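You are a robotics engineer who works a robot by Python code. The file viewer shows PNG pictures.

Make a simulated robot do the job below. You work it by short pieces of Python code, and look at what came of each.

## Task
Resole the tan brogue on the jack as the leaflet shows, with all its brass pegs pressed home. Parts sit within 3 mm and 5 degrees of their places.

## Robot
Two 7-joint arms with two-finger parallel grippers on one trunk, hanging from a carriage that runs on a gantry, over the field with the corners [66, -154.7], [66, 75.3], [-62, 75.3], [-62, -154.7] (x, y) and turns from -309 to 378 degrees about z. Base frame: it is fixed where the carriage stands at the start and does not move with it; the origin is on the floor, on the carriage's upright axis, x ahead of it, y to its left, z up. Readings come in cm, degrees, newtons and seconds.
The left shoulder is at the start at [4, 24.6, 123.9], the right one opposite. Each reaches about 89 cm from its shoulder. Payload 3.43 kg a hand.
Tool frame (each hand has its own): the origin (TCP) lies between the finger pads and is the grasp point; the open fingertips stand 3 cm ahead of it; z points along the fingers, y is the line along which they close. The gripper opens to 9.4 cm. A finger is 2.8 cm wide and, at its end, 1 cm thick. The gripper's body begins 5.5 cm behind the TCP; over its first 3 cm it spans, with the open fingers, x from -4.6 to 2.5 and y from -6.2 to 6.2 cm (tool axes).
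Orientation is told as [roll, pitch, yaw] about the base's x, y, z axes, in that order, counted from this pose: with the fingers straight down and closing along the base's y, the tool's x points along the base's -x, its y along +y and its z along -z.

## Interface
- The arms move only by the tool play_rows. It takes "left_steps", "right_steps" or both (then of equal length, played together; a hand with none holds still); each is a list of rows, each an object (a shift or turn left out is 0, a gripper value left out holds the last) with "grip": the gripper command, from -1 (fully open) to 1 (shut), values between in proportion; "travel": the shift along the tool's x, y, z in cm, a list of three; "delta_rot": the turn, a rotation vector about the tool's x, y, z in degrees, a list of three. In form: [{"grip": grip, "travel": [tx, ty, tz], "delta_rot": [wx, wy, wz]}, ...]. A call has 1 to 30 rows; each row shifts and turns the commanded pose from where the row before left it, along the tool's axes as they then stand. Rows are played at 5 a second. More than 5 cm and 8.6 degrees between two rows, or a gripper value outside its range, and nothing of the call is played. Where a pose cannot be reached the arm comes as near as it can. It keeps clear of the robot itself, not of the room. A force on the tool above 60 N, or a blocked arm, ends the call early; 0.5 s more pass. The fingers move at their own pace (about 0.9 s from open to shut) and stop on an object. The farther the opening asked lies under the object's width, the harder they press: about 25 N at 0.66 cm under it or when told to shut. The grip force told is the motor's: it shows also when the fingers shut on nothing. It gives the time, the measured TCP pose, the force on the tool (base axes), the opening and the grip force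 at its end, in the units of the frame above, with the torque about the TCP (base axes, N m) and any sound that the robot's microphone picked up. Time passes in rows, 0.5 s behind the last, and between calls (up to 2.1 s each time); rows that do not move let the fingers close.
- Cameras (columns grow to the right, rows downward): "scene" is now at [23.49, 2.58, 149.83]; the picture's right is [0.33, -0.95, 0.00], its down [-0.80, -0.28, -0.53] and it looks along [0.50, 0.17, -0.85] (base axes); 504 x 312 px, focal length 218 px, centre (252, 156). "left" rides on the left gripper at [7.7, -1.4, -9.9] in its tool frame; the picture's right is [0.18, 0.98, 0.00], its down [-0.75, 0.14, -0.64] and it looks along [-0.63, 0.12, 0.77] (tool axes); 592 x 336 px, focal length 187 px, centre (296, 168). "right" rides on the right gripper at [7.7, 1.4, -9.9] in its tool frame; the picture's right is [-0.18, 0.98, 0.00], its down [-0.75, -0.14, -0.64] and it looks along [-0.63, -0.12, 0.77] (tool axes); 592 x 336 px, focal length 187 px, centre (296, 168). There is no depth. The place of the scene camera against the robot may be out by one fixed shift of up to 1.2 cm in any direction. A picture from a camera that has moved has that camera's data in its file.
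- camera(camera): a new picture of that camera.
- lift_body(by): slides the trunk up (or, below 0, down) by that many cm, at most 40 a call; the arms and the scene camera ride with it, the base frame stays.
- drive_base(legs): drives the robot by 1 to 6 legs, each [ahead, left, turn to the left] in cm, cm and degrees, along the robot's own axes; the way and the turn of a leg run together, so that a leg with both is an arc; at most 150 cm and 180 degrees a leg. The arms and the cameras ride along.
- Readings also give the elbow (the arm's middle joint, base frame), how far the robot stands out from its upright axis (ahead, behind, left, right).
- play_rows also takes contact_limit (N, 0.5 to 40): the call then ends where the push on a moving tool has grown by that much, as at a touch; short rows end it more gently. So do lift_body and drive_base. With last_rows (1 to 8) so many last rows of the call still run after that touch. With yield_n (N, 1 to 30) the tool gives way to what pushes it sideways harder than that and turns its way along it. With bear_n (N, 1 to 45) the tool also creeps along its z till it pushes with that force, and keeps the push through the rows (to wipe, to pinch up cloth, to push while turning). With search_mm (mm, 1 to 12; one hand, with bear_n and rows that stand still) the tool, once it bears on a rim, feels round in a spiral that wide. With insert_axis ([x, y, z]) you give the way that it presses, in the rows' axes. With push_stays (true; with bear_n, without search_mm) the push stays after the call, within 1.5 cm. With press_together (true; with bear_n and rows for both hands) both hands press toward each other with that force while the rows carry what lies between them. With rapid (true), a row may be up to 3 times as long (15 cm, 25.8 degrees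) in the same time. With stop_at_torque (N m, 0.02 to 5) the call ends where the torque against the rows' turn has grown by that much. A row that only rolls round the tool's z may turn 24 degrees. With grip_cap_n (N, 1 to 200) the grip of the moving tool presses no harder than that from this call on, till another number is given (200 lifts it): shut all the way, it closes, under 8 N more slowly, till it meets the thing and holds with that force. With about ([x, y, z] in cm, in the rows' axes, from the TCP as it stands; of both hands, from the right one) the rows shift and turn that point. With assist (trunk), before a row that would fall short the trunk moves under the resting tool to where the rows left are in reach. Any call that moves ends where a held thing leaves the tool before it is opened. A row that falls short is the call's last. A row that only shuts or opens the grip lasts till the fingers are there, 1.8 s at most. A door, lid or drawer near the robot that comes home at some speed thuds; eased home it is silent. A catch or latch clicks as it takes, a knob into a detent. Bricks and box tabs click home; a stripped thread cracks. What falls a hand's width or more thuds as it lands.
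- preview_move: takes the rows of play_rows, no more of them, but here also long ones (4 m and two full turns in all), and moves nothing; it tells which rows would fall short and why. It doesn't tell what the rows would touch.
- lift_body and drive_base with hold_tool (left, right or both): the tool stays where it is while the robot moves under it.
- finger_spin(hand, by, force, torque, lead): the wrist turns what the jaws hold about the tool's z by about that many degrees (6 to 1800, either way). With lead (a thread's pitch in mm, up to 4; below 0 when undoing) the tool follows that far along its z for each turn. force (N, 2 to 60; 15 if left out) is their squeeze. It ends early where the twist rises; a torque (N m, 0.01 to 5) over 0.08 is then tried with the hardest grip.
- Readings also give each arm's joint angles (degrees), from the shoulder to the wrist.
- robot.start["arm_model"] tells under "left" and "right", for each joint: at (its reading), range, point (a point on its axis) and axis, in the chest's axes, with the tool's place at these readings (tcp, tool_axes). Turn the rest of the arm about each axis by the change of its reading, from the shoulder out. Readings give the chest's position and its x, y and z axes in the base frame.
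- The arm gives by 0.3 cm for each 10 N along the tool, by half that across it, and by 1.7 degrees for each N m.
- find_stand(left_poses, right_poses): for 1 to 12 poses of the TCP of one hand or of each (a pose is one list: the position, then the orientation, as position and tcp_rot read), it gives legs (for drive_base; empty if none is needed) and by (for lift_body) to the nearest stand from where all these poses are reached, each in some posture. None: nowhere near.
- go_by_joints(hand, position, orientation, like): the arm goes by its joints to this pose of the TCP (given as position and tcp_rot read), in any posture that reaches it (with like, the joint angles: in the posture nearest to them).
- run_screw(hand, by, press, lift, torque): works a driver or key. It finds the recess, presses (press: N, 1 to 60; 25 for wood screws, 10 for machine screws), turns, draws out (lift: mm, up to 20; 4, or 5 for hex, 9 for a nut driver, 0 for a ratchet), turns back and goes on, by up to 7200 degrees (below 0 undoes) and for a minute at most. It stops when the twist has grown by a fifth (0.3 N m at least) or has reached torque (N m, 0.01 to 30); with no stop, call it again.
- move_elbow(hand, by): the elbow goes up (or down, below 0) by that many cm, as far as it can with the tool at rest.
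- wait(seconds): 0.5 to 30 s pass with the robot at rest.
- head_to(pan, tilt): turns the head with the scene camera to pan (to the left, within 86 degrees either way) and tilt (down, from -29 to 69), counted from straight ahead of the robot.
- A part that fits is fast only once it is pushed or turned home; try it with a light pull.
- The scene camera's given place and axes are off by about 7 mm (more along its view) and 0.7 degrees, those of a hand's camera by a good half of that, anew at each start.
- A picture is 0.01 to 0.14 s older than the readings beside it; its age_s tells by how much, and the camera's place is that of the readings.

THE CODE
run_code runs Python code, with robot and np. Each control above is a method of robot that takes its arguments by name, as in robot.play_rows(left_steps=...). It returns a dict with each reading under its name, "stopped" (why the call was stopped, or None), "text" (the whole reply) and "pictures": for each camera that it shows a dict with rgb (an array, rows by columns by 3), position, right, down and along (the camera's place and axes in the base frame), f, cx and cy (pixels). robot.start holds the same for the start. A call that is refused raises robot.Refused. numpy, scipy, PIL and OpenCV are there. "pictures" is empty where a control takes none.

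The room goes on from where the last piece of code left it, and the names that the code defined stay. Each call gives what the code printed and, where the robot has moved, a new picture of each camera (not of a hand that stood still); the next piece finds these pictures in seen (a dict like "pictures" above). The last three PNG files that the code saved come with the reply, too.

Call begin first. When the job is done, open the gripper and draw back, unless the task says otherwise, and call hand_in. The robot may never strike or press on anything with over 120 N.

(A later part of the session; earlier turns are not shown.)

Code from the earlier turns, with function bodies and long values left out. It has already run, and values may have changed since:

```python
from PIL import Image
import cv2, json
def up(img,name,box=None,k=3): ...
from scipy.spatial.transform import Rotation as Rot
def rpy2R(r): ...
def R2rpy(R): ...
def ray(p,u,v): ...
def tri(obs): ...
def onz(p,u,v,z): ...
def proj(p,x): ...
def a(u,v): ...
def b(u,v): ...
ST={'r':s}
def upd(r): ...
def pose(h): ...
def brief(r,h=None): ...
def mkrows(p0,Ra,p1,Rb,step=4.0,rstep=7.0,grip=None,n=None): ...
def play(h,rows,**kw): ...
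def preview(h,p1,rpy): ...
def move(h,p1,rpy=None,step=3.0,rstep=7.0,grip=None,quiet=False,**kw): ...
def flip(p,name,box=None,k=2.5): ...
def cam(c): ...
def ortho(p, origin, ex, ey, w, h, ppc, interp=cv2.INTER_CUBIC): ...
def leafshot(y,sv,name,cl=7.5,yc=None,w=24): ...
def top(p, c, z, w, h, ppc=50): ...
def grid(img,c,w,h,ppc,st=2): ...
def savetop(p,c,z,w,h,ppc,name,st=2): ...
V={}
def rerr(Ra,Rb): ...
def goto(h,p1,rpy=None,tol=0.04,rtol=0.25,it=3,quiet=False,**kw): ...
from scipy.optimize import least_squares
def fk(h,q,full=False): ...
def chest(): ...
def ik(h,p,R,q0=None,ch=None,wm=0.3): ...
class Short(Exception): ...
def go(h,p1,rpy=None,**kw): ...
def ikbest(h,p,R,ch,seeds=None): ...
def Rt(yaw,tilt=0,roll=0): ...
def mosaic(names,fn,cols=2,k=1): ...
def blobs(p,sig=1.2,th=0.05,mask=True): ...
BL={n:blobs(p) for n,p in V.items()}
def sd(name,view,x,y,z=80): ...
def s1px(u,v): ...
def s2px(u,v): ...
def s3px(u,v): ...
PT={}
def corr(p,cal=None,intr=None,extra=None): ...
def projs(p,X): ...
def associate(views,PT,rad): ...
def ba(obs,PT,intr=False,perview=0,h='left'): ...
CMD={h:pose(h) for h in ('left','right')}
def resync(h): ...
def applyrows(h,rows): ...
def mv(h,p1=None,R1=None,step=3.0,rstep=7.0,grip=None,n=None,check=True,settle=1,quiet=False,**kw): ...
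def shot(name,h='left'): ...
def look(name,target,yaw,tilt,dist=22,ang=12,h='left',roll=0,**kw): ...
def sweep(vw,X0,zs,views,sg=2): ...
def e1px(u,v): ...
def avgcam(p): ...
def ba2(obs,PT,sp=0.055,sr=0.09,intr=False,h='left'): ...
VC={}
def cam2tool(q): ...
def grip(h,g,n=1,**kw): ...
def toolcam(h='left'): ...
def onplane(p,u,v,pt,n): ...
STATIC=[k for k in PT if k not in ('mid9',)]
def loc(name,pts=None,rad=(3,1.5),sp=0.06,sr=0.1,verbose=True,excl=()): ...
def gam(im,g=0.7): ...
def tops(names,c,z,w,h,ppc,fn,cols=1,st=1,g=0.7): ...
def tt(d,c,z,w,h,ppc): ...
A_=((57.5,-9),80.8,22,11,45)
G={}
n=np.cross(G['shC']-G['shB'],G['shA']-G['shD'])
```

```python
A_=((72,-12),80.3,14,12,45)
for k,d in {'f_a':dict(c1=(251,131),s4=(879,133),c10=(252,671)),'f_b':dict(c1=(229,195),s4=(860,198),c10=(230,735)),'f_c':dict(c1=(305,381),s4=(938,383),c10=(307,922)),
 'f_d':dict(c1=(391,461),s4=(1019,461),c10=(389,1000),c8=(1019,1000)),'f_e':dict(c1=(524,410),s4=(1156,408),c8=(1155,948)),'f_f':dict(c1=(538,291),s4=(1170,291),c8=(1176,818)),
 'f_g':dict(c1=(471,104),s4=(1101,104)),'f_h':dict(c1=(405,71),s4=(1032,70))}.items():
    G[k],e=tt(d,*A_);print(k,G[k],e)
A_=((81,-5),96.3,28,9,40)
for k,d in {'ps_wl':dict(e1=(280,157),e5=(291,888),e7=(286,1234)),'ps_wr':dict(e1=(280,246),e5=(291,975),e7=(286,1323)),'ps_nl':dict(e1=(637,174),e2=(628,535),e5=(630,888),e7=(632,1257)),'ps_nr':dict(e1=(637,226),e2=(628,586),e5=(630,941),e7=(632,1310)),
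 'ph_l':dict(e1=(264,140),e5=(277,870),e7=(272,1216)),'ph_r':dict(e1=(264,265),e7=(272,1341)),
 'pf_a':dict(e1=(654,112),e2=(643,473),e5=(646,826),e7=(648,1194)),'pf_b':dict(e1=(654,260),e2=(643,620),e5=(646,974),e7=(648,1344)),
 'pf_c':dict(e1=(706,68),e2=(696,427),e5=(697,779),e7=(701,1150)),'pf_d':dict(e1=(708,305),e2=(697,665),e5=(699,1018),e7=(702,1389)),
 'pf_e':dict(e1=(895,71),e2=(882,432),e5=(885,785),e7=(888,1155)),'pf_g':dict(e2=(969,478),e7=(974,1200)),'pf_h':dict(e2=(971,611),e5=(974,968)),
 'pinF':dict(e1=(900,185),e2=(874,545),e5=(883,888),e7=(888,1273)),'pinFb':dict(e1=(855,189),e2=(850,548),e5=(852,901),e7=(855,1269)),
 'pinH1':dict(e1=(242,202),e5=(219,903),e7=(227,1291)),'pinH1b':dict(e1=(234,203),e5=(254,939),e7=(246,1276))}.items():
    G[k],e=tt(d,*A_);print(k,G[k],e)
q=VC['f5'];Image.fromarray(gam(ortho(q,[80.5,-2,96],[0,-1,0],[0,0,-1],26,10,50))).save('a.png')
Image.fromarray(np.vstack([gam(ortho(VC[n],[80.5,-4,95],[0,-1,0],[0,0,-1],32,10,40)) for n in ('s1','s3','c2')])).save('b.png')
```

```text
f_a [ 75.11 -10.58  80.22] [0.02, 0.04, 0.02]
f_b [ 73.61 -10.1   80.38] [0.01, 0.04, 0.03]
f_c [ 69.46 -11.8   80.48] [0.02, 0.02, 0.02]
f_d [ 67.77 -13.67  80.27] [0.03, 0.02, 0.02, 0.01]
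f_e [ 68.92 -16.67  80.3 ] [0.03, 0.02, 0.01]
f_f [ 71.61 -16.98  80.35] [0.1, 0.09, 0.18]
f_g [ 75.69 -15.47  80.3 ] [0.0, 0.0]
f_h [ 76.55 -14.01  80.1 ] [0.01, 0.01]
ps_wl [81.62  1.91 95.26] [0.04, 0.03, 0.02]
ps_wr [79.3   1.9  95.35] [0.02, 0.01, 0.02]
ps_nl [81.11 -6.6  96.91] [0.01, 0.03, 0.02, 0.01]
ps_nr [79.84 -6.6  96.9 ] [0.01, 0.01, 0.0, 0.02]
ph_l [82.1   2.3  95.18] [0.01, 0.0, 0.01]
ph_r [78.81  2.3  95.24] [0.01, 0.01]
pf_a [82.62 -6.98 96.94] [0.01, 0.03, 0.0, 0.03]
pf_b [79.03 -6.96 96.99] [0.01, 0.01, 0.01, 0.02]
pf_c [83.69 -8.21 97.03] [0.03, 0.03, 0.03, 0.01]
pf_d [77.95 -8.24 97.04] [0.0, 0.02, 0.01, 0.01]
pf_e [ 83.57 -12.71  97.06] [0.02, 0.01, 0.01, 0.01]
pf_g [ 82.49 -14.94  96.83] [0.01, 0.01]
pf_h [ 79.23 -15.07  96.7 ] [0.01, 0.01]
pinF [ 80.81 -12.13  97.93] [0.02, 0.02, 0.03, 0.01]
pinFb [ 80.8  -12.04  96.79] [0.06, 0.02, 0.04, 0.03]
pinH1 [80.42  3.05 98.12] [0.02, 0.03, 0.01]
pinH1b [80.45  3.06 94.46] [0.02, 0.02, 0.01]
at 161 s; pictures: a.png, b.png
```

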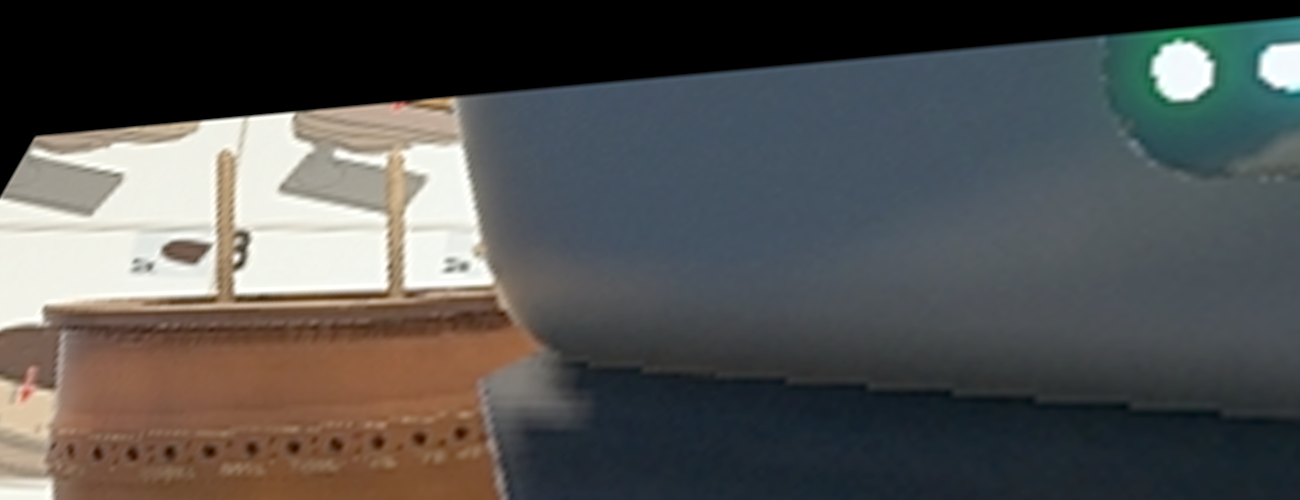

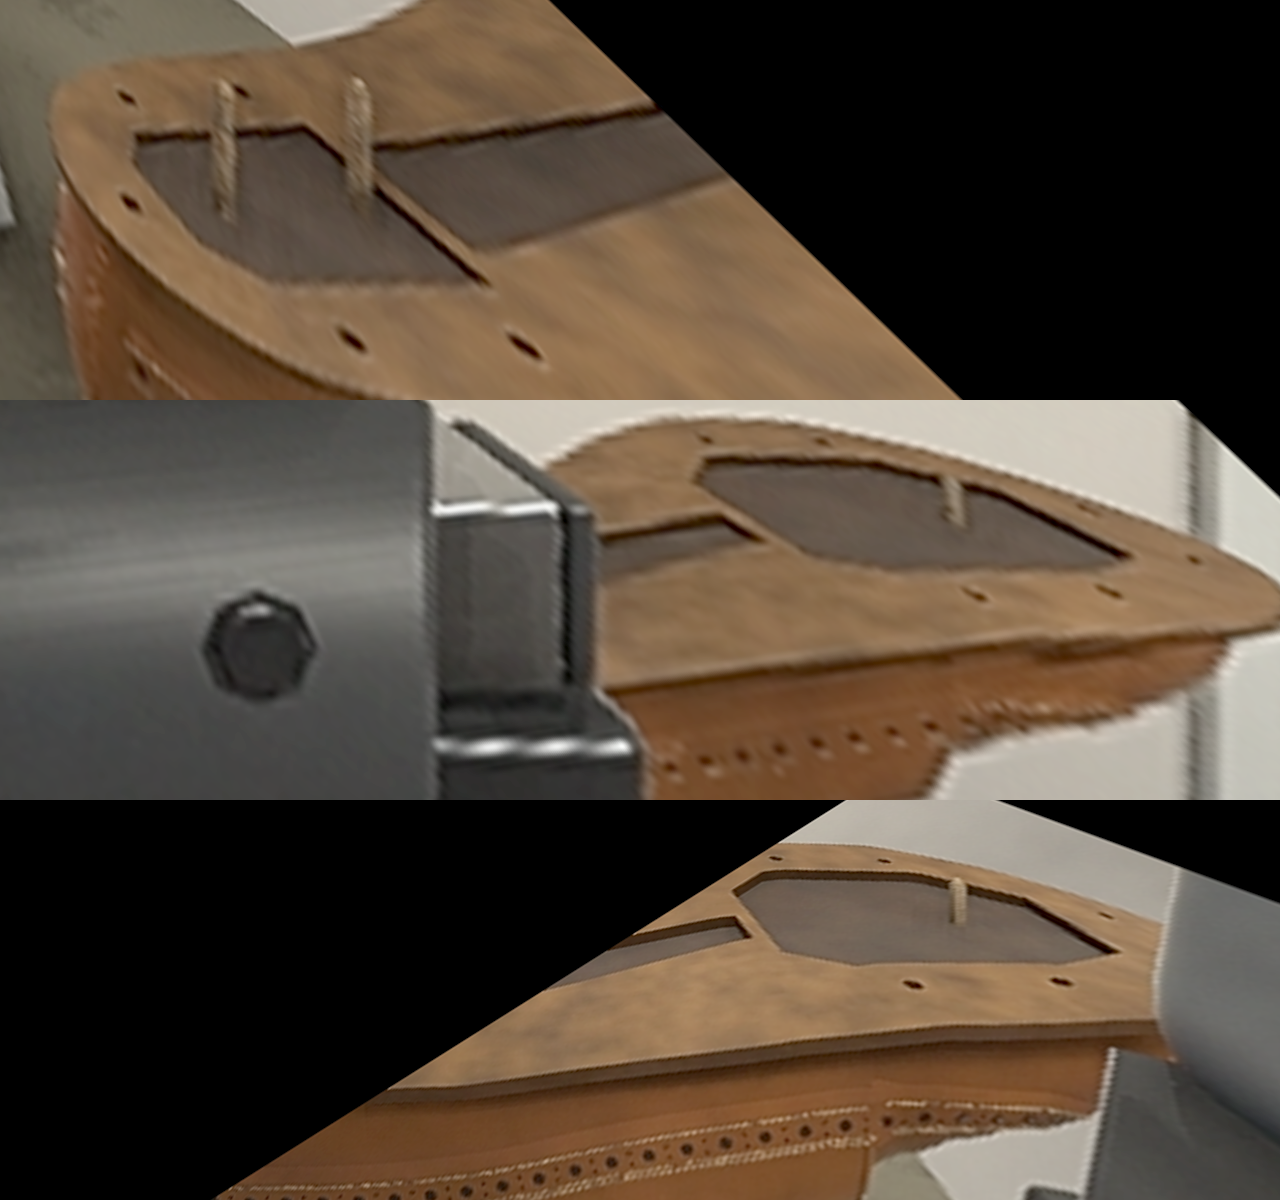

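```python
def yawof(R): return R2rpy(R)[2]
def spin(h,yaw_from,yaw_to,p=None,tilt=0):
    n=int(np.ceil(abs(yaw_to-yaw_from)/120));p0=CMD[h][0].copy();p=p0 if p is None else np.array(p,float)
    for i in range(1,n+1): r=mv(h,p0+(p-p0)*i/n,Rt(yaw_from+(yaw_to-yaw_from)*i/n,tilt),quiet=True,rstep=8)
    return r
def vis(name='t',h='left',sync=True,verbose=True,**kw):
    shot(name,h);q=loc(name,verbose=verbose,**kw);t,R=cam2tool(q)
    if sync: CMD[h]=(t,R)
    return t,R
def vgo(p1,R1,name='t',h='left',tol=0.03,rtol=0.2,it=4,verbose=False,lk={},**kw):
    p1=np.array(p1,float)
    for i in range(it):
        r=mv(h,p1,R1,settle=2,quiet=True,**kw)
        if r['stopped']: break
        t,R=vis(name,h,verbose=verbose,**lk);e=t-p1;er=rerr(R,R1)
        if np.linalg.norm(e)<tol and er<rtol: break
    print('vgo',i+1,'err',e.round(3).tolist(),round(er,2),'F',r[h+'_wrist_force'])
    return r
mv('left',[58,-8,100],Rt(-60,0),quiet=True)
r=spin('left',-60,-270,[59,-4,98]);print(r['left_joint angles'])
grip('left',1,grip_cap_n=10)
vgo([60,-3,86],Rt(-270,0),verbose=True)
vgo([60,-3,83.6],Rt(-270,0),verbose=True)
r=mv('left',[60,-3,82.4],n=12,contact_limit=2.0);print(r['text'])
vis('touch')
r=upd(robot.wait(seconds=1));brief(r,'left')
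```

```text
left t 163.0 pos [57.66, -7.69, 100.07] rot [0.4, -0.2, -59.9] F [-0.4, -0.2, -0.2] T [-0.02, -0.03, 0.0] w 9.4 g 0.2 stop None
    cmd [ 58.  -8. 100.] meas-cmd [-0.34  0.31  0.07] rot err 0.46 q [90.5, 39.8, -110.0, 132.9, -75.1, -13.4, 121.3]
[99.9, 43.7, -124.3, 131.3, -64.2, -12.2, -97.3]
t n 8 rms 0.07 ex [ 0.    0.03  0.01  0.06 -0.06 -0.06] tool [59.86 -2.82 86.25] [-0.2  -0.02 90.19]
t n 8 rms 0.09 ex [ 0.09  0.06  0.02  0.02 -0.04  0.04] tool [60.09 -3.06 86.05] [-0.27 -0.03 90.23]
t n 8 rms 0.1 ex [ 0.02 -0.01  0.01  0.01 -0.07  0.05] tool [60.07 -2.97 85.96] [ 0.24  0.22 89.71]
t n 8 rms 0.09 ex [-0.05  0.05  0.03  0.03  0.02  0.01] tool [59.98 -2.96 85.95] [-0.25 -0.06 90.27]
vgo 4 err [-0.016, 0.037, -0.051] 0.37 F [0.6, -0.8, -0.1]
t n 7 rms 0.07 ex [-0.01 -0.    0.02  0.04 -0.04  0.06] tool [59.89 -2.99 83.72] [ 0.49 -0.3  89.73]
t n 7 rms 0.08 ex [ 0.02 -0.01  0.01  0.01 -0.01  0.1 ] tool [60.01 -2.88 83.58] [-0.22 -0.05 90.27]
t n 7 rms 0.07 ex [ 0.06 -0.    0.06  0.03 -0.04  0.03] tool [60.08 -2.98 83.58] [ 0.22  0.22 89.72]
t n 7 rms 0.08 ex [ 0.03 -0.05  0.02  0.02 -0.04 -0.03] tool [59.93 -3.04 83.6 ] [-0.27  0.02 90.26]
vgo 4 err [-0.072, -0.044, 0.0] 0.38 F [0.1, -0.1, -0.5]
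left t 183.1 pos [59.95, -3.02, 82.94] rot [-0.2, 0.1, 90.2] F [-0.6, -0.7, 0.9] T [-0.01, -0.01, -0.03] w 0.0 g 14.6 stop stopped in row 7 (left hand): the force on the tool changed by as much as was asked; the commanded pose now lies on the row's line, as far along as the tool got
    cmd [59.95 -3.02 82.94] meas-cmd [0. 0. 0.] rot err 0.0 q [76.9, 39.9, -125.2, 109.8, -50.7, -23.3, -115.1]
time_s: 183.1
left_position: [59.95, -3.02, 82.94]
left_tcp_rot: [-0.2, 0.1, 90.2]
left_wrist_force: [-0.6, -0.7, 0.9]
left_torque: [-0.01, -0.01, -0.03]
left_grip_width: 0.0
left_grasp_force: 14.6
left_joint angles: [76.9, 39.9, -125.2, 109.8, -50.7, -23.3, -115.1]
left_elbow: [56.8, 19.96, 127.11]
right_position: [62.04, -55.21, 117.83]
right_tcp_rot: [-0.2, 0.4, -119.9]
right_wrist_force: [-0.3, 0.8, 0.7]
right_torque: [0.0, 0.02, 0.02]
right_grip_width: 9.36
right_grasp_force: 0.1
right_joint angles: [144.6, 60.0, -134.5, 133.7, -76.5, 21.3, -83.9]
right_elbow: [43.49, -77.38, 149.1]
left joints allow a turn about the tool's z of: [60.0, -300.0]
trunk travel left (down, up): [-66.2, 11.9]
robot x, y, heading: [26.9, -24.12, -0.1]
stands out: [42.9, 9.4, 52.4, 60.7]
chest position: [26.66, -24.59, 134.86]
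chest axes: [[1.0, 0.0021, 0.0], [-0.0021, 1.0, 0.0], [0.0, 0.0, 1.0]]
head pan, tilt: [24.9, 58.0]
stopped in row 7 (left hand): the force on the tool changed by as much as was asked; the commanded pose now lies on the row's line, as far along as the tool got
touch n 8 rms 0.13 ex [-0.02 -0.05  0.07  0.08 -0.04  0.  ] tool [60.   -3.01 83.02] [-0.18 -0.07 90.3 ]
left t 184.1 pos [59.96, -3.01, 82.94] rot [-0.2, 0.1, 90.2] F [-0.1, 0.1, 0.4] T [-0.01, -0.04, -0.06] w 0.0 g 13.9 stop None
at 184 s; pictures: scene, left
```

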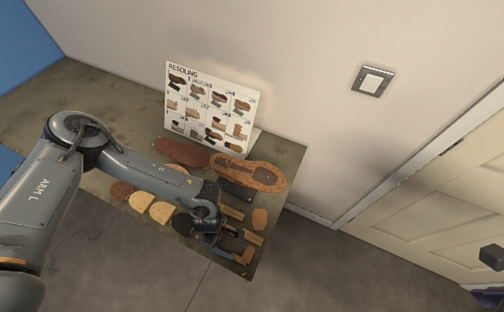

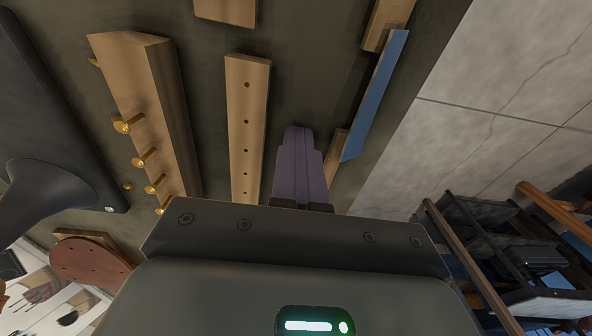

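```python
mv('left',[60,-3,85],Rt(-270,0),settle=2,quiet=True)
def vp(tag):
    t,R=vis('t',sync=False,verbose=False);print(tag,(t-CMD['left'][0]).round(3).tolist(),Rot.from_matrix(R@CMD['left'][1].T).as_rotvec(degrees=True),ST['r']['left_joint angles'])
vp('start')
for i in range(2): upd(robot.wait(seconds=1));vp('wait')
for i in range(2): play('left',[{'travel':[0,0,0]}]*2);vp('zero')
for d in [.05,.05,.05,-.05,-.05,-.05,.1,-.1]:
    mv('left',CMD['left'][0]+[d,0,0],settle=2,quiet=True,check=False);vp('dx%g'%d)
for d in [.05,.05,-.05,-.05]:
    mv('left',CMD['left'][0]+[0,d,0],settle=2,quiet=True,check=False);vp('dy%g'%d)
for d in [.2,.2,-.2,-.2]:
    mv('left',None,Rot.from_euler('z',d,degrees=True).as_matrix()@CMD['left'][1],settle=2,quiet=True,check=False);vp('rz%g'%d)
```

```text
start [0.132, -0.122, -0.1] [ 0.04 -0.16 -0.27] [79.0, 40.7, -124.4, 112.4, -53.1, -22.7, -113.8]
wait [0.117, -0.104, -0.12] [ 0.04 -0.18 -0.24] [79.0, 40.8, -124.4, 112.4, -53.1, -22.7, -113.8]
wait [0.12, -0.1, -0.12] [ 0.04 -0.17 -0.26] [79.0, 40.8, -124.4, 112.4, -53.1, -22.7, -113.8]
zero [0.12, -0.107, -0.116] [ 0.04 -0.17 -0.25] [79.0, 40.8, -124.4, 112.4, -53.1, -22.7, -113.8]
zero [0.12, -0.106, -0.117] [ 0.04 -0.17 -0.25] [79.0, 40.8, -124.4, 112.4, -53.1, -22.7, -113.8]
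dx0.05 [0.158, -0.055, -0.132] [-0.02 -0.25 -0.24] [79.0, 40.8, -124.4, 112.2, -53.1, -22.6, -113.9]
dx0.05 [0.107, -0.053, -0.121] [-0.03 -0.24 -0.25] [79.0, 40.8, -124.4, 112.2, -53.1, -22.6, -113.9]
dx0.05 [0.1, -0.16, -0.007] [ 0.   -0.22 -0.2 ] [79.1, 40.7, -124.3, 112.3, -53.3, -22.5, -113.7]
dx-0.05 [0.146, -0.159, -0.01] [-0.01 -0.21 -0.24] [79.1, 40.7, -124.3, 112.3, -53.3, -22.5, -113.7]
dx-0.05 [0.066, -0.093, -0.047] [ 0.   -0.26 -0.22] [79.1, 40.8, -124.3, 112.5, -53.3, -22.7, -113.7]
dx-0.05 [0.118, -0.092, -0.044] [ 0.   -0.26 -0.22] [79.1, 40.8, -124.3, 112.5, -53.3, -22.7, -113.7]
dx0.1 [0.055, -0.023, -0.044] [-0.02 -0.27 -0.24] [79.1, 40.9, -124.3, 112.5, -53.2, -22.7, -113.8]
dx-0.1 [0.13, -0.049, -0.034] [-0.02 -0.25 -0.24] [79.1, 40.9, -124.3, 112.5, -53.3, -22.7, -113.8]
dy0.05 [0.137, -0.088, -0.035] [-0.02 -0.26 -0.26] [79.1, 40.9, -124.3, 112.5, -53.2, -22.7, -113.8]
dy0.05 [0.098, -0.048, -0.031] [-0.02 -0.23 -0.26] [79.1, 41.1, -124.4, 112.6, -53.2, -22.7, -113.9]
dy-0.05 [0.102, -0.0, -0.137] [-0.02 -0.23 -0.23] [79.0, 41.0, -124.4, 112.4, -53.1, -22.8, -114.0]
dy-0.05 [0.141, -0.058, -0.037] [ 0.02 -0.22 -0.24] [79.1, 40.9, -124.3, 112.5, -53.3, -22.7, -113.8]
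rz0.2 [0.139, -0.055, -0.043] [ 0.03 -0.21 -0.4 ] [79.1, 40.9, -124.3, 112.5, -53.3, -22.7, -113.8]
rz0.2 [0.1, -0.056, -0.056] [-0.17  0.22 -0.09] [79.0, 41.0, -124.1, 112.3, -53.3, -22.1, -113.5]
rz-0.2 [0.046, 0.042, 0.049] [-0.21  0.2   0.08] [79.1, 41.3, -124.2, 112.5, -53.4, -22.1, -113.6]
rz-0.2 [0.057, 0.047, -0.061] [-0.15  0.27 -0.25] [79.1, 41.2, -124.3, 112.4, -53.2, -22.1, -114.1]
at 200 s; pictures: scene, left
```

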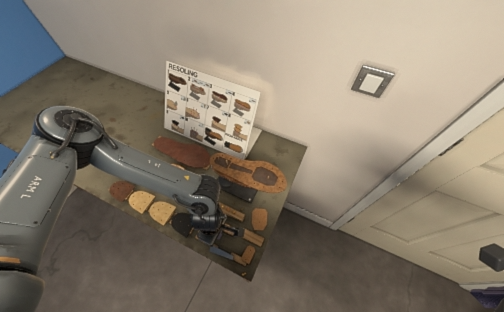

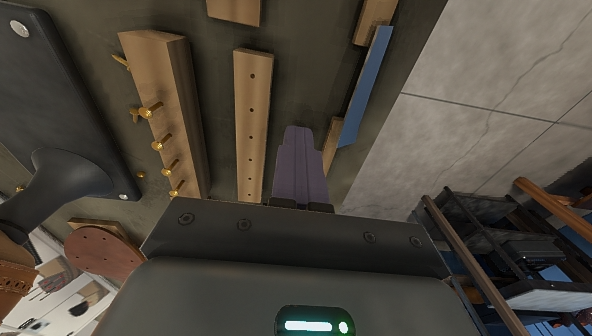

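```python
for n in ('c2','c10','c11','e1','e7','e9','s1','c3'): pass
tops(['c2','c10','s1','e9'],(72,1),80.2,22,14,32,'a.png',cols=2)
tops(['c2','c10','c8','s3'],(70,-1),83.5,18,8,40,'b.png',cols=2)
tops(['e1','c3','e9','c11'],(88,10),80.2,14,12,40,'c.png',cols=2)
```

```text
at 200 s; pictures: a.png, b.png, c.png
```

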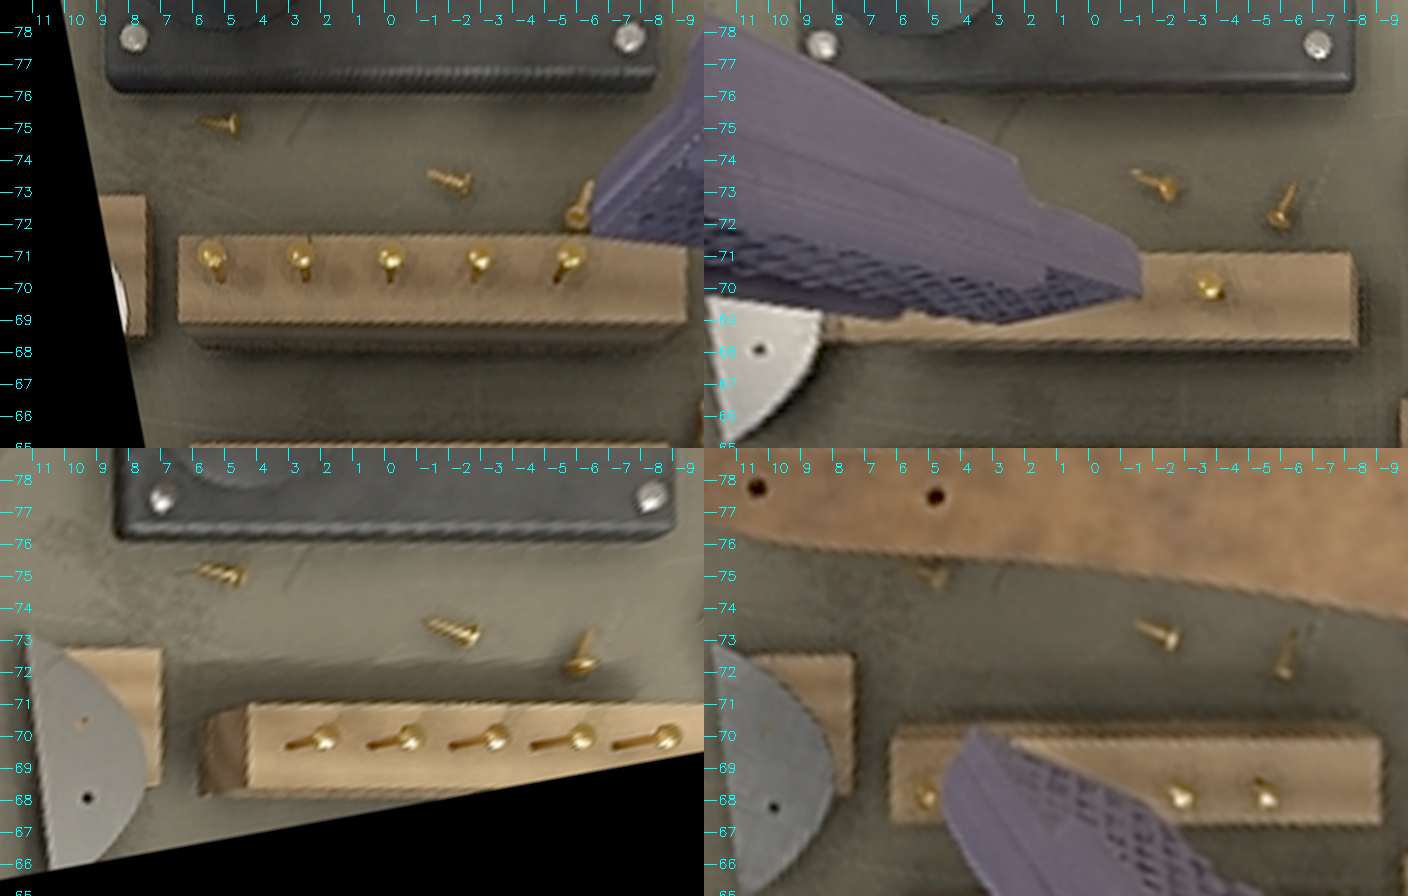

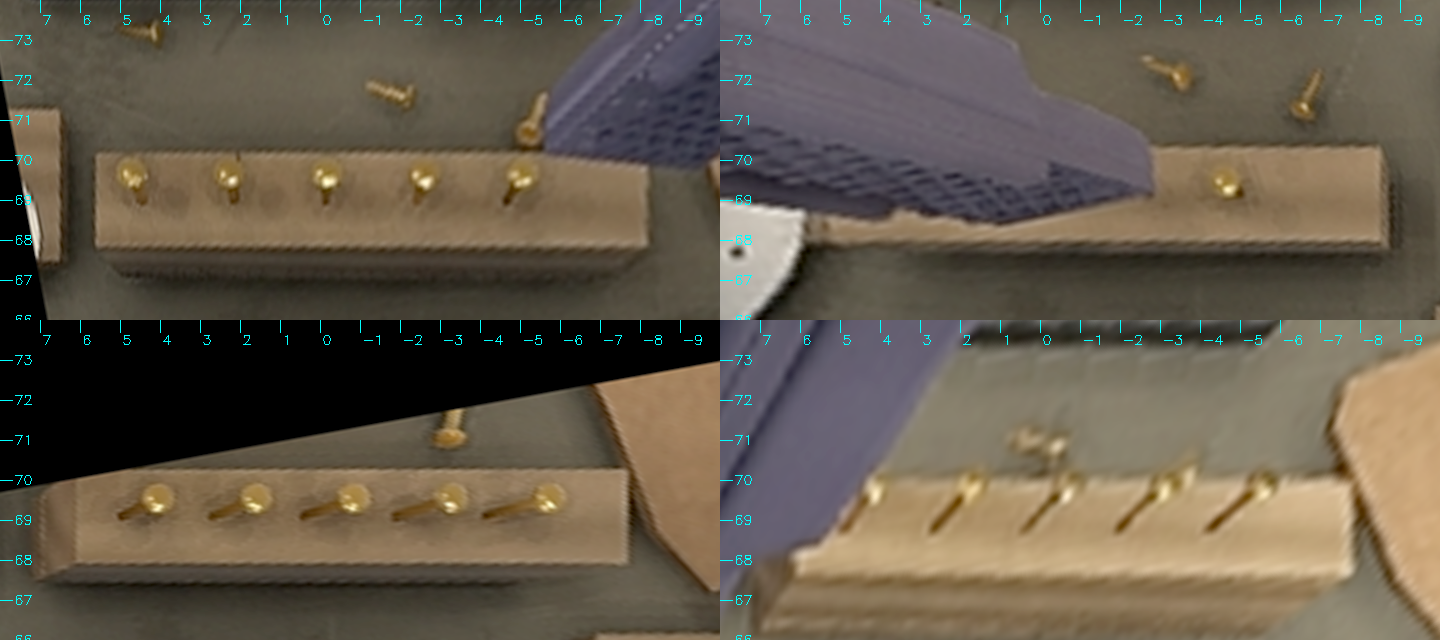

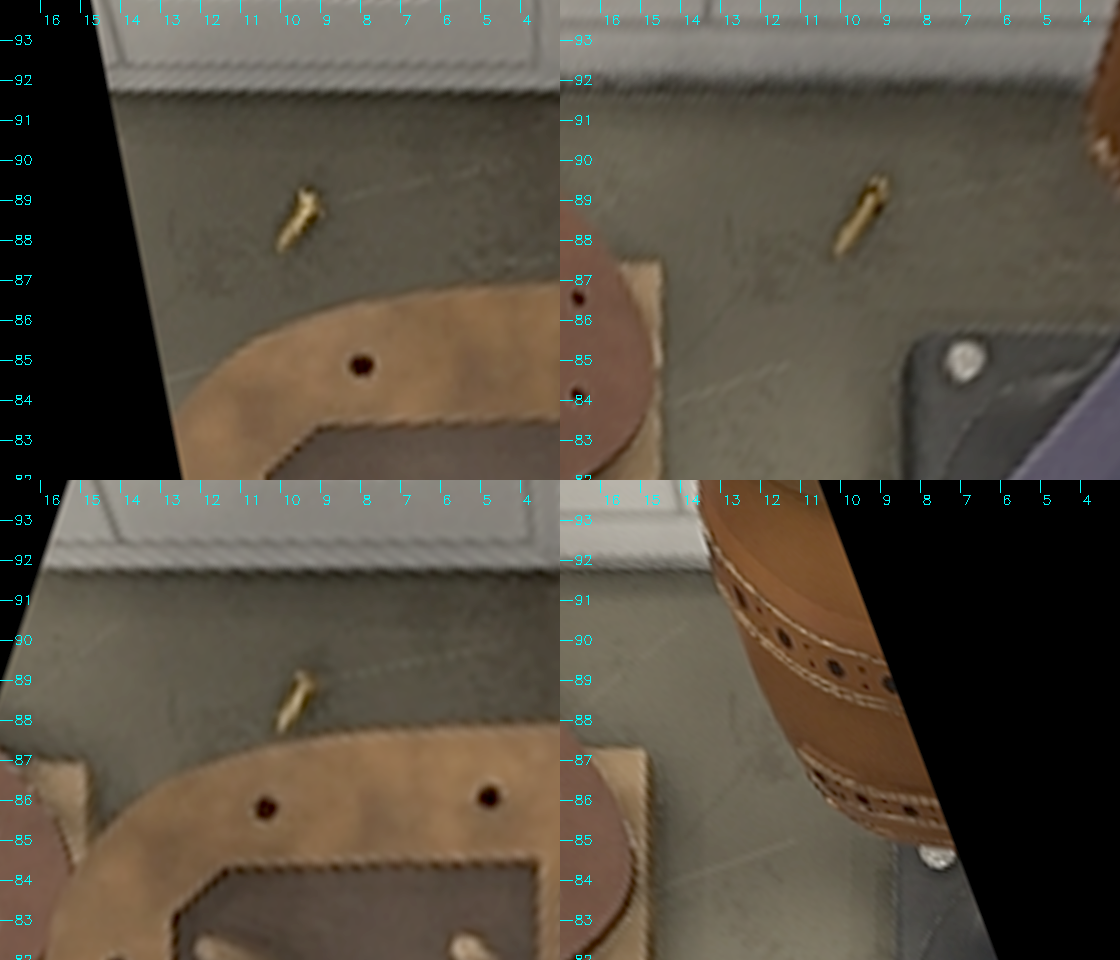

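```python
A_=((70,-1),83.5,18,8,40)
for i,d in enumerate([dict(c2=(132,175),c8=(157,499),s3=(874,487)),dict(c2=(229,177),c8=(256,499),s3=(972,487)),dict(c2=(327,177),c8=(354,499),s3=(1068,487)),dict(c2=(424,177),c8=(451,499)),dict(c2=(522,177),c10=(1227,183),c8=(549,499),s3=(1263,487))]):
    G['LP%d'%i],e=tt(d,*A_);print(i,G['LP%d'%i],e)
print(tt(dict(c2=(648,246),c10=(1381,243),c8=(628,563),s3=(1353,575)),*A_),tt(dict(c2=(96,246),c8=(77,563)),*A_))
from matplotlib.path import Path
```

```text
0 [69.3   4.53 84.27] [0.01, 0.03, 0.02]
1 [69.26  2.19 84.33] [0.03, 0.04, 0.02]
2 [69.26 -0.17 84.32] [0.03, 0.05, 0.02]
3 [69.26 -2.5  84.35] [0.03, 0.03]
4 [69.26 -4.88 84.31] [0.04, 0.01, 0.04, 0.02]
(array([68.05, -8.45, 82.82]), [0.03, 0.04, 0.01, 0.01]) (array([68.07,  5.76, 82.84]), [0.01, 0.01])
Traceback (most recent call last):
  File "code36", line 6, in <module>
    from matplotlib.path import Path
ModuleNotFoundError: No module named 'matplotlib'
at 200 s; pictures: none, as the robot has not moved
```

```python
SHOE=np.array([(80.5,9.9),(78.6,9.2),(77.3,7.5),(76.7,5),(76.6,2),(76.3,-2),(75.6,-6),(75.3,-10),(75.9,-14),(77.6,-16.8),(79.2,-18.1),(80.7,-18.5),(82.3,-18.1),(83.9,-16.8),(85.7,-14),(86.3,-10),(85.5,-6),(84.4,-2),(84.3,2),(84.2,5),(83.6,7.5),(82.3,9.2)])
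def sdpoly(P,poly):
    d=np.full(len(P),1e9);ins=np.zeros(len(P),bool)
    for a_,b_ in zip(poly,np.roll(poly,-1,0)):
        e=b_-a_;t=np.clip((P-a_)@e/(e@e),0,1);d=np.minimum(d,np.linalg.norm(P-a_-t[:,None]*e,axis=1))
        ins^=((a_[1]>P[:,1])!=(b_[1]>P[:,1]))&(P[:,0]<(e[0]*(P[:,1]-a_[1])/(e[1]+1e-12)+a_[0]))
    return np.where(ins,-d,d)
def comb(a_,b_): return np.where((a_>0)&(b_>0),np.hypot(a_,b_),np.maximum(a_,b_))
def sdbox(P,lo,hi):
    q=np.maximum(np.array(lo)-P,P-np.array(hi));return np.linalg.norm(np.maximum(q,0),axis=1)+np.minimum(q.max(1),0)
OBS={'table':((52.5,-19.8,70),(110,120,80)),'lrack':((67.95,-8.3,80),(70.65,5.9,83.0)),'lpegs':((68.9,-5.2,83),(69.7,5.0,84.4)),'srack':((62.3,-8.5,80),(65.1,5.9,81.55)),
 'blkF':((63.2,-18.3,80),(66.6,-9.7,81.3)),'blkS':((56.0,-4.9,80),(57.3,4.3,80.7)),'blkH':((55.75,-15.95,80),(57.6,-10,80.75)),'jack':((76.1,-8.3,80),(85,8.4,81.1)),'post':((78,1,80),(83,7,90)),'postfoot':((77,0.5,80),(84,7.8,82.5)),
 'lifts':((54.8,6.5,80),(62.4,45,81.5)),'toe':((65.5,7,80),(73,11.3,81.3)),'out':((66,14.5,80),(77.3,45.5,82.8)),'mid':((78.5,14.5,80),(89.8,43.5,82.7))}
SHTOP=[0.0]
def shoetop(y): return np.interp(y,[-18.5,-16.7,-12.1,-8.9,-6.6,2,10],[96.2,96.56,97.1,97.14,96.9,95.2,94.95])+SHTOP[0]
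def sdf(P,skip=()):
    out={k:sdbox(P,*v) for k,v in OBS.items() if k not in skip}
    bot=np.interp(P[:,1],[-18.5,-12,-6,-2,10],[93,91,88,86.5,87])
    out['shoe']=comb(sdpoly(P[:,:2],SHOE),np.maximum(P[:,2]-shoetop(P[:,1]),bot-P[:,2]))
    if 'pins' not in skip: out['pins']=np.minimum(sdbox(P,(80.25,2.9,94),(80.65,6.7,98.2)),sdbox(P,(80.6,-12.3,96),(81,-11.9,98)))
    L=np.c_[(P-[92,0,80])@np.array([.866,0,-.5]),P[:,1],(P-[92,0,80])@np.array([.5,0,.866])]
    out['leaflet']=sdbox(L,(-0.3,1.7,-1),(8,45.5,31.5));out['wall']=109.5-P[:,0]
    return {k:v for k,v in out.items() if k not in skip}
def boxpts(lo,hi,d=0.7):
    ax=[np.linspace(l,h_,max(2,int(np.ceil((h_-l)/d))+1)) for l,h_ in zip(lo,hi)]
    P=np.array(np.meshgrid(*ax,indexing='ij')).reshape(3,-1).T
    return P[((P==np.array(lo))|(P==np.array(hi))).any(1)]
def handpts(w):
    parts={}
    f=np.vstack([boxpts((-1.4,w/2,-0.3),(1.4,w/2+1.05,3),.35),boxpts((-1.4,w/2,-5.5),(1.4,w/2+1.9,-0.3),.6)])
    parts['fingers']=np.vstack([f,f*[1,-1,1]])
    parts['body']=np.vstack([boxpts((-2.75,-6.2,-11.3),(2.75,6.2,-5.5)),boxpts((-4.65,-3,-10),(-2.7,3,-5.8))])
    th=np.linspace(0,6.28,24);parts['wrist']=np.vstack([np.c_[r_*np.cos(th),r_*np.sin(th),np.full(24,z_)] for z_,r_ in [(-11.5,3.5),(-13,3.5),(-14.5,3.8),(-16,5.5),(-18,6.3),(-20,6.3),(-22,6.5),(-25,8),(-28,8)]])
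    parts['cam']=np.vstack([boxpts((6.4,-3.3,-13),(10,0.5,-9.2)),boxpts((3,-1.8,-13.8),(7,0,-11))])
    return parts
def clear(p,R,w,skip=(),n=4,show=True):
    res=[]
    for k,P in handpts(w).items():
        for o,d in sdf(P@R.T+p,skip).items(): res.append((round(float(d.min()),2),k,o))
    res.sort()
    if show: print(res[:n])
    return res
def pathclear(p0,Ra,p1,Rb,w,skip=(),n=10):
    rv=Rot.from_matrix(Ra.T@Rb).as_rotvec();best={}
    for t in np.linspace(0,1,n+1):
        for d,k,o in clear(p0+(np.array(p1)-p0)*t,Ra@Rot.from_rotvec(rv*t).as_matrix(),w,skip,show=False): best[(k,o)]=min(best.get((k,o),99),d)
    return sorted([(d,k,o) for (k,o),d in best.items()])[:4]
for tilt in (0,-8,-12):
    R=Rt(21.4,tilt);p=np.array([71.8,-13.77,80.05+1.4*np.sin(np.radians(-tilt))])-3*R[:,2];print(tilt,p);clear(p,R,7,n=5)
    print(pathclear(p-R[:,2]*6+[-2.5,-1,0],R,p,R,7))
```

```text
0 [ 71.8  -13.77  83.05]
[(-0.88, 'body', 'shoe'), (0.05, 'fingers', 'table'), (0.38, 'fingers', 'lrack'), (0.53, 'wrist', 'shoe'), (2.24, 'fingers', 'blkF')]
[(-0.88, 'body', 'shoe'), (0.05, 'fingers', 'table'), (0.38, 'fingers', 'lrack'), (0.53, 'wrist', 'shoe')]
-8 [ 71.41 -13.92  83.22]
[(0.05, 'fingers', 'table'), (0.67, 'body', 'shoe'), (0.7, 'fingers', 'lrack'), (2.07, 'fingers', 'blkF'), (2.53, 'wrist', 'shoe')]
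[(0.05, 'fingers', 'table'), (0.67, 'body', 'shoe'), (0.7, 'fingers', 'lrack'), (1.37, 'fingers', 'blkF')]
-12 [ 71.22 -14.    83.28]
[(0.05, 'fingers', 'table'), (0.84, 'fingers', 'lrack'), (1.39, 'body', 'shoe'), (1.98, 'fingers', 'blkF'), (3.38, 'fingers', 'lpegs')]
[(0.05, 'fingers', 'table'), (0.84, 'fingers', 'lrack'), (1.27, 'fingers', 'blkF'), (1.39, 'body', 'shoe')]
at 200 s; pictures: none, as the robot has not moved
```

```python
OBS['lrack']=((67.95,-8.5,80),(70.65,5.9,82.9))
def gw(w): return float(np.clip(1-w/4.69,-1,1))
NV={'left':0,'right':0}
def resync(h): CMD[h]=pose(h);NV[h]=0
def vis(name='t',h='left',sync=True,verbose=False,gain=None,**kw):
    shot(name,h);q=loc(name,verbose=verbose,**kw);t,R=cam2tool(q)
    if sync:
        g=gain if gain is not None else max(0.3,1/(NV[h]+1));NV[h]+=1
        p0,Ra=CMD[h];CMD[h]=(p0+g*(t-p0),Rot.from_rotvec(g*Rot.from_matrix(R@Ra.T).as_rotvec()).as_matrix()@Ra)
    return t,R
def vgo(p1,R1,name='t',h='left',tol=0.06,rtol=0.45,it=4,verbose=False,lk={},**kw):
    p1=np.array(p1,float)
    for i in range(it):
        r=mv(h,p1,R1,settle=2,quiet=True,**kw)
        if r['stopped']: return r
        t,R=vis(name,h,verbose=verbose,**lk);e=t-p1;er=rerr(R,R1)
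        if np.linalg.norm(e)<tol and er<rtol: break
    print('vgo',i+1,'err',e.round(2).tolist(),round(er,2),'F',r[h+'_wrist_force'],'w',r[h+'_grip_width'])
    return r
def safe(p1,R1,w=None,m=0.3,skip=(),h='left'):
    w=ST['r'][h+'_grip_width'] if w is None else w
    c=pathclear(*CMD[h],p1,R1,w,skip)
    if c[0][0]<m: raise Short(str(c))
    return c
def smv(p1,R1=None,m=0.3,skip=(),h='left',**kw):
    R1=CMD[h][1] if R1 is None else R1;safe(p1,R1,None,m,skip,h);kw.setdefault('quiet',True);return mv(h,p1,R1,**kw)
smv([60,-3,93]);grip('left',gw(7))
R=Rt(21.4,-9);pg=np.array([71.8,-13.77,80.05+1.4*np.sin(np.radians(9))])-3*R[:,2]
smv([64,-15,92],R);vis()
smv(pg-R[:,2]*4+[-1.5,-0.6,0],R);vis()
safe(pg-R[:,2]*1.0,R);vgo(pg-R[:,2]*1.0,R,'ffpre',step=1.5)
print(ST['r']['left_joint angles'])
def mark(p,X,col=(0,255,0),box=(176,0,416,200),k=5,g=0.7,lines=None,img=None):
    im=np.array(Image.fromarray(gam(p['rgb'] if img is None else img,g)).crop(box).resize(((box[2]-box[0])*k,(box[3]-box[1])*k),Image.BICUBIC))
    for x in X:
        uv=(proj(p,x)-box[:2])*k;cv2.drawMarker(im,(int(round(uv[0]-.5)),int(round(uv[1]-.5))),col,cv2.MARKER_CROSS,11,1)
    for l in lines or []:
        uv=np.array([(proj(p,x)-box[:2])*k-.5 for x in l]);cv2.polylines(im,[np.round(uv*16).astype(np.int32)],False,(0,255,255),1,cv2.LINE_AA,4)
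    return im
def tipcorners(p,R,w): return [p+R@np.array([a_,b_*(w/2+.13),3]) for a_ in(-1.35,1.35) for b_ in(-1,1)]
Image.fromarray(mark(VC['ffpre'],tipcorners(pg,R,7)+[PT['ff']])).save('a.png')
```

```text
vgo 4 err [0.06, 0.01, -0.1] 0.08 F [-0.2, -0.5, -0.2] w 6.97
[82.4, 14.6, -126.9, 90.7, -52.4, -16.7, -172.7]
at 209 s; pictures: scene, left, a.png
```

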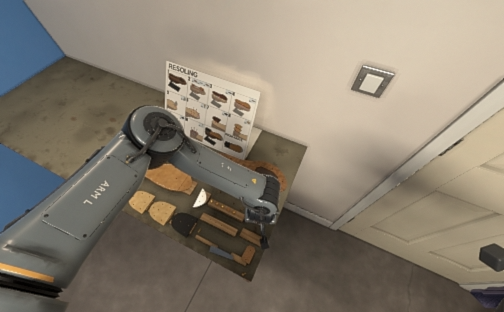

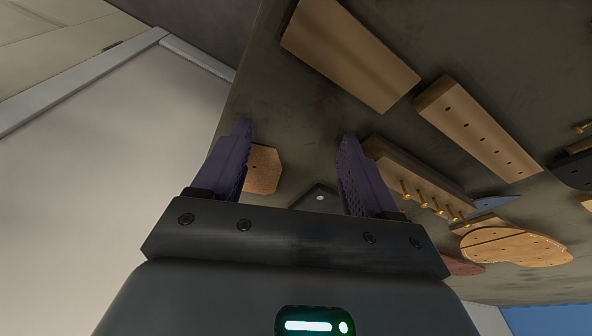

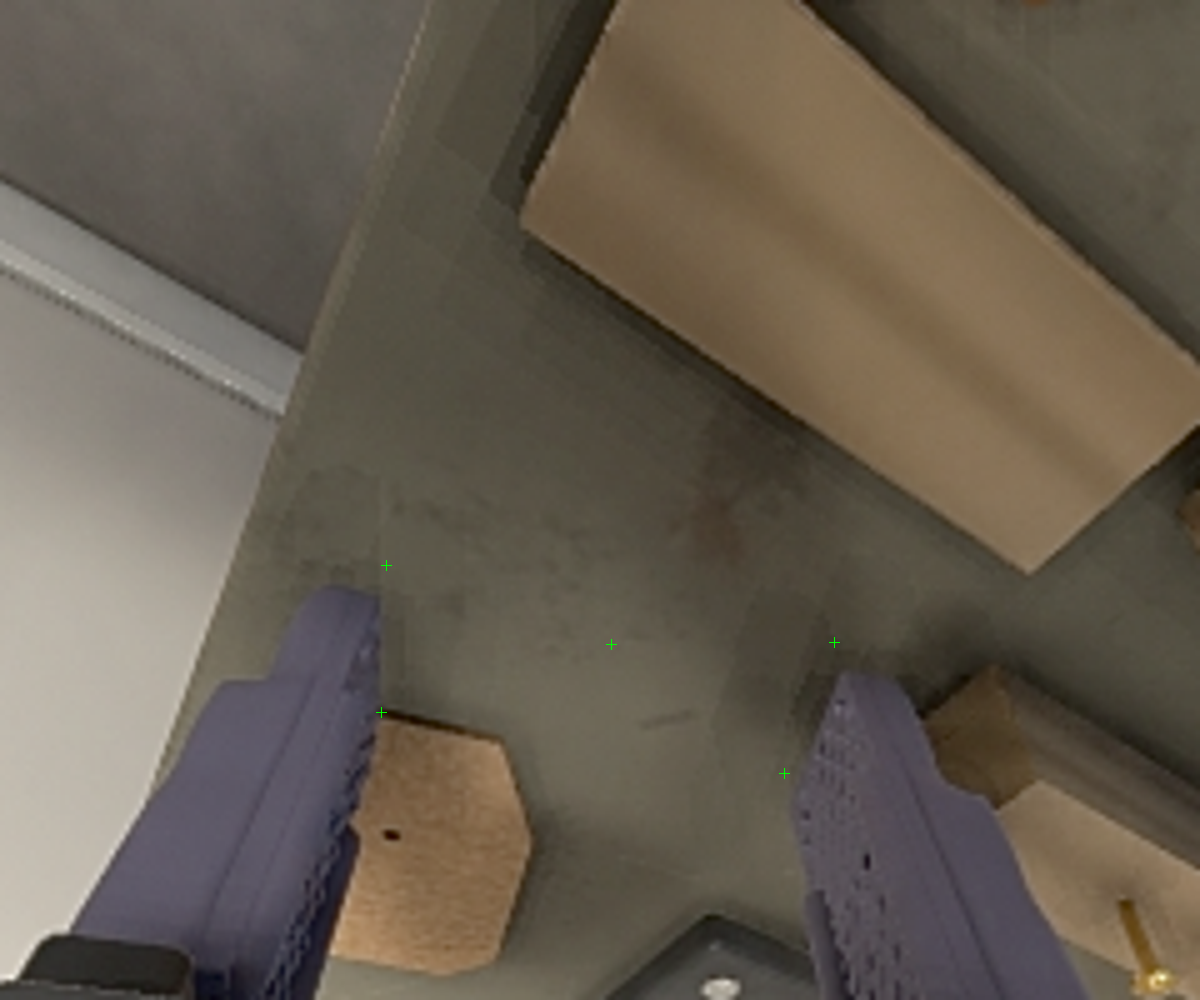

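```python
q=VC['ffpre'];print(onz(q,176+391/5,835/5,80.5))
tops(['e8','f5','ffpre','f3'],(73,-13),80.4,16,18,34,'a.png',cols=2)
print(ST['r']['text'])
```

```text
[ 77.28 -15.3   80.5 ]
time_s: 209.4
left_position: [71.26, -13.98, 83.97]
left_tcp_rot: [0.0, -9.0, 21.2]
left_wrist_force: [-0.2, -0.5, -0.2]
left_mean force: [0.01, 0.63, -0.25]
left_torque: [-0.03, 0.03, 0.04]
left_grip_width: 6.97
left_grasp_force: 0.1
left_joint angles: [82.4, 14.6, -126.9, 90.7, -52.4, -16.7, -172.7]
left_elbow: [63.37, 6.19, 128.48]
right_position: [62.05, -55.21, 117.84]
right_tcp_rot: [-0.2, 0.5, -119.9]
right_wrist_force: [-1.0, 0.0, 0.1]
right_mean force: [0.14, 0.18, -0.21]
right_torque: [-0.02, 0.01, 0.02]
right_grip_width: 9.36
right_grasp_force: 0.0
right_joint angles: [144.7, 60.0, -134.6, 133.7, -76.5, 21.4, -83.9]
right_elbow: [43.49, -77.38, 149.1]
left joints allow a turn about the tool's z of: [10.0, -360.0]
trunk travel left (down, up): [-66.2, 11.9]
robot x, y, heading: [26.9, -24.12, -0.1]
stands out: [48.6, 9.4, 38.5, 60.7]
chest position: [26.66, -24.59, 134.85]
chest axes: [[1.0, 0.0021, 0.0], [-0.0021, 1.0, 0.0], [0.0, 0.0, 1.0]]
head pan, tilt: [24.9, 58.0]
at 209 s; pictures: a.png
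```

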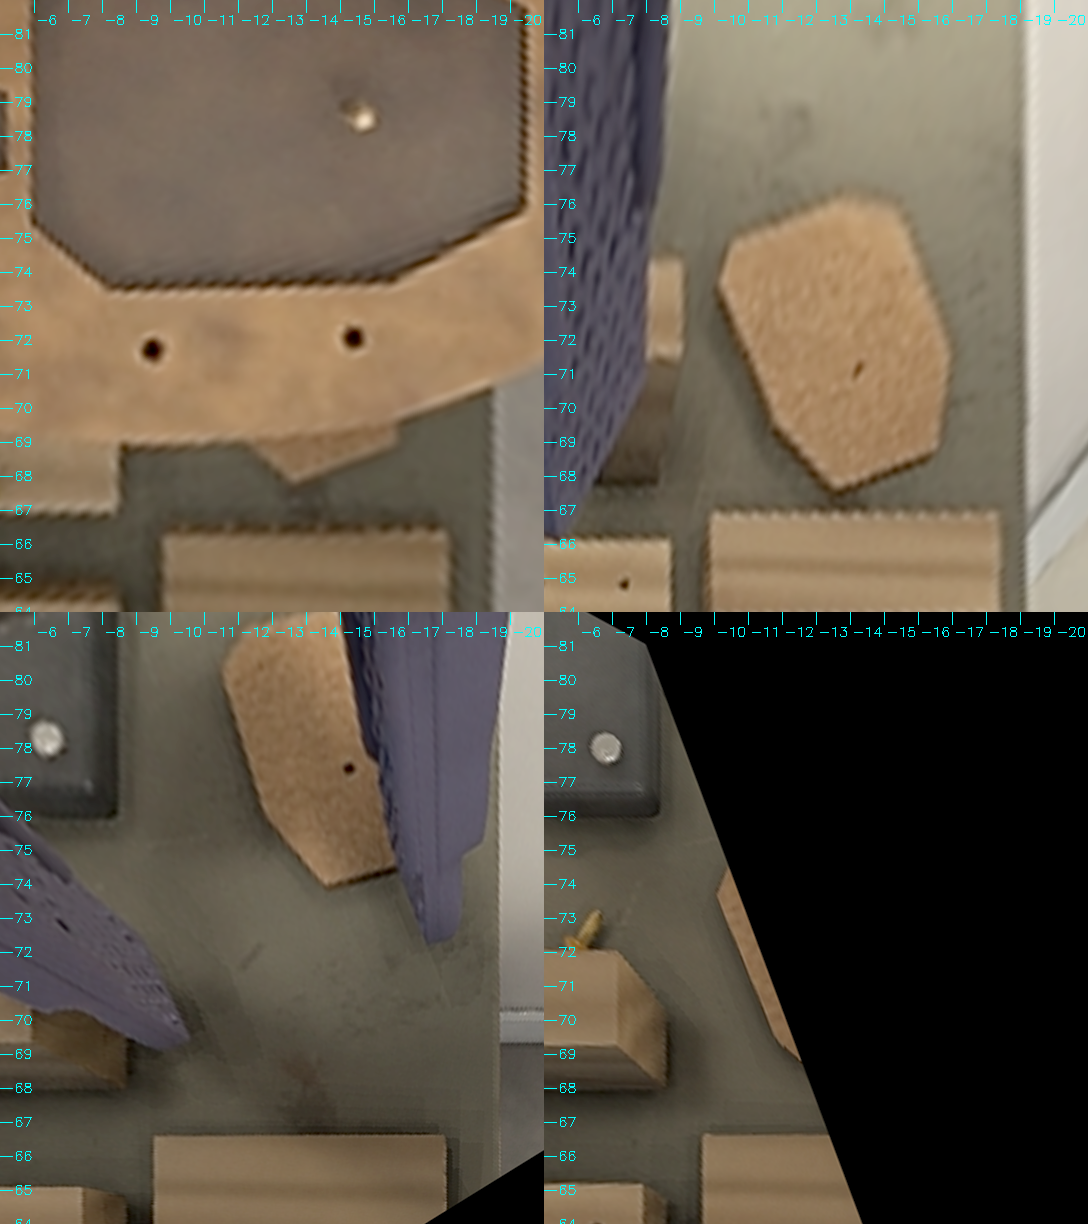

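```python
STATIC=[k for k in STATIC if k!='ff']
smv(pg-R[:,2]*6+[-3,-1,0],R)
smv([66,-15,90],Rt(25,-20));vis('h1')
smv([60,-10,100],Rt(60,0));
smv([62,-2,104],Rt(90,10));vis('h2')
r=upd(robot.wait(seconds=3));vis('h3')
p=cam('scene');up(gam(p['rgb']),'b.png',(100,90,340,290),5)
tops(['h1','h3'],(70,-6),80.4,30,38,22,'a.png',cols=2,st=2)
```

```text
at 218 s; pictures: scene, left, b.png, a.png
```

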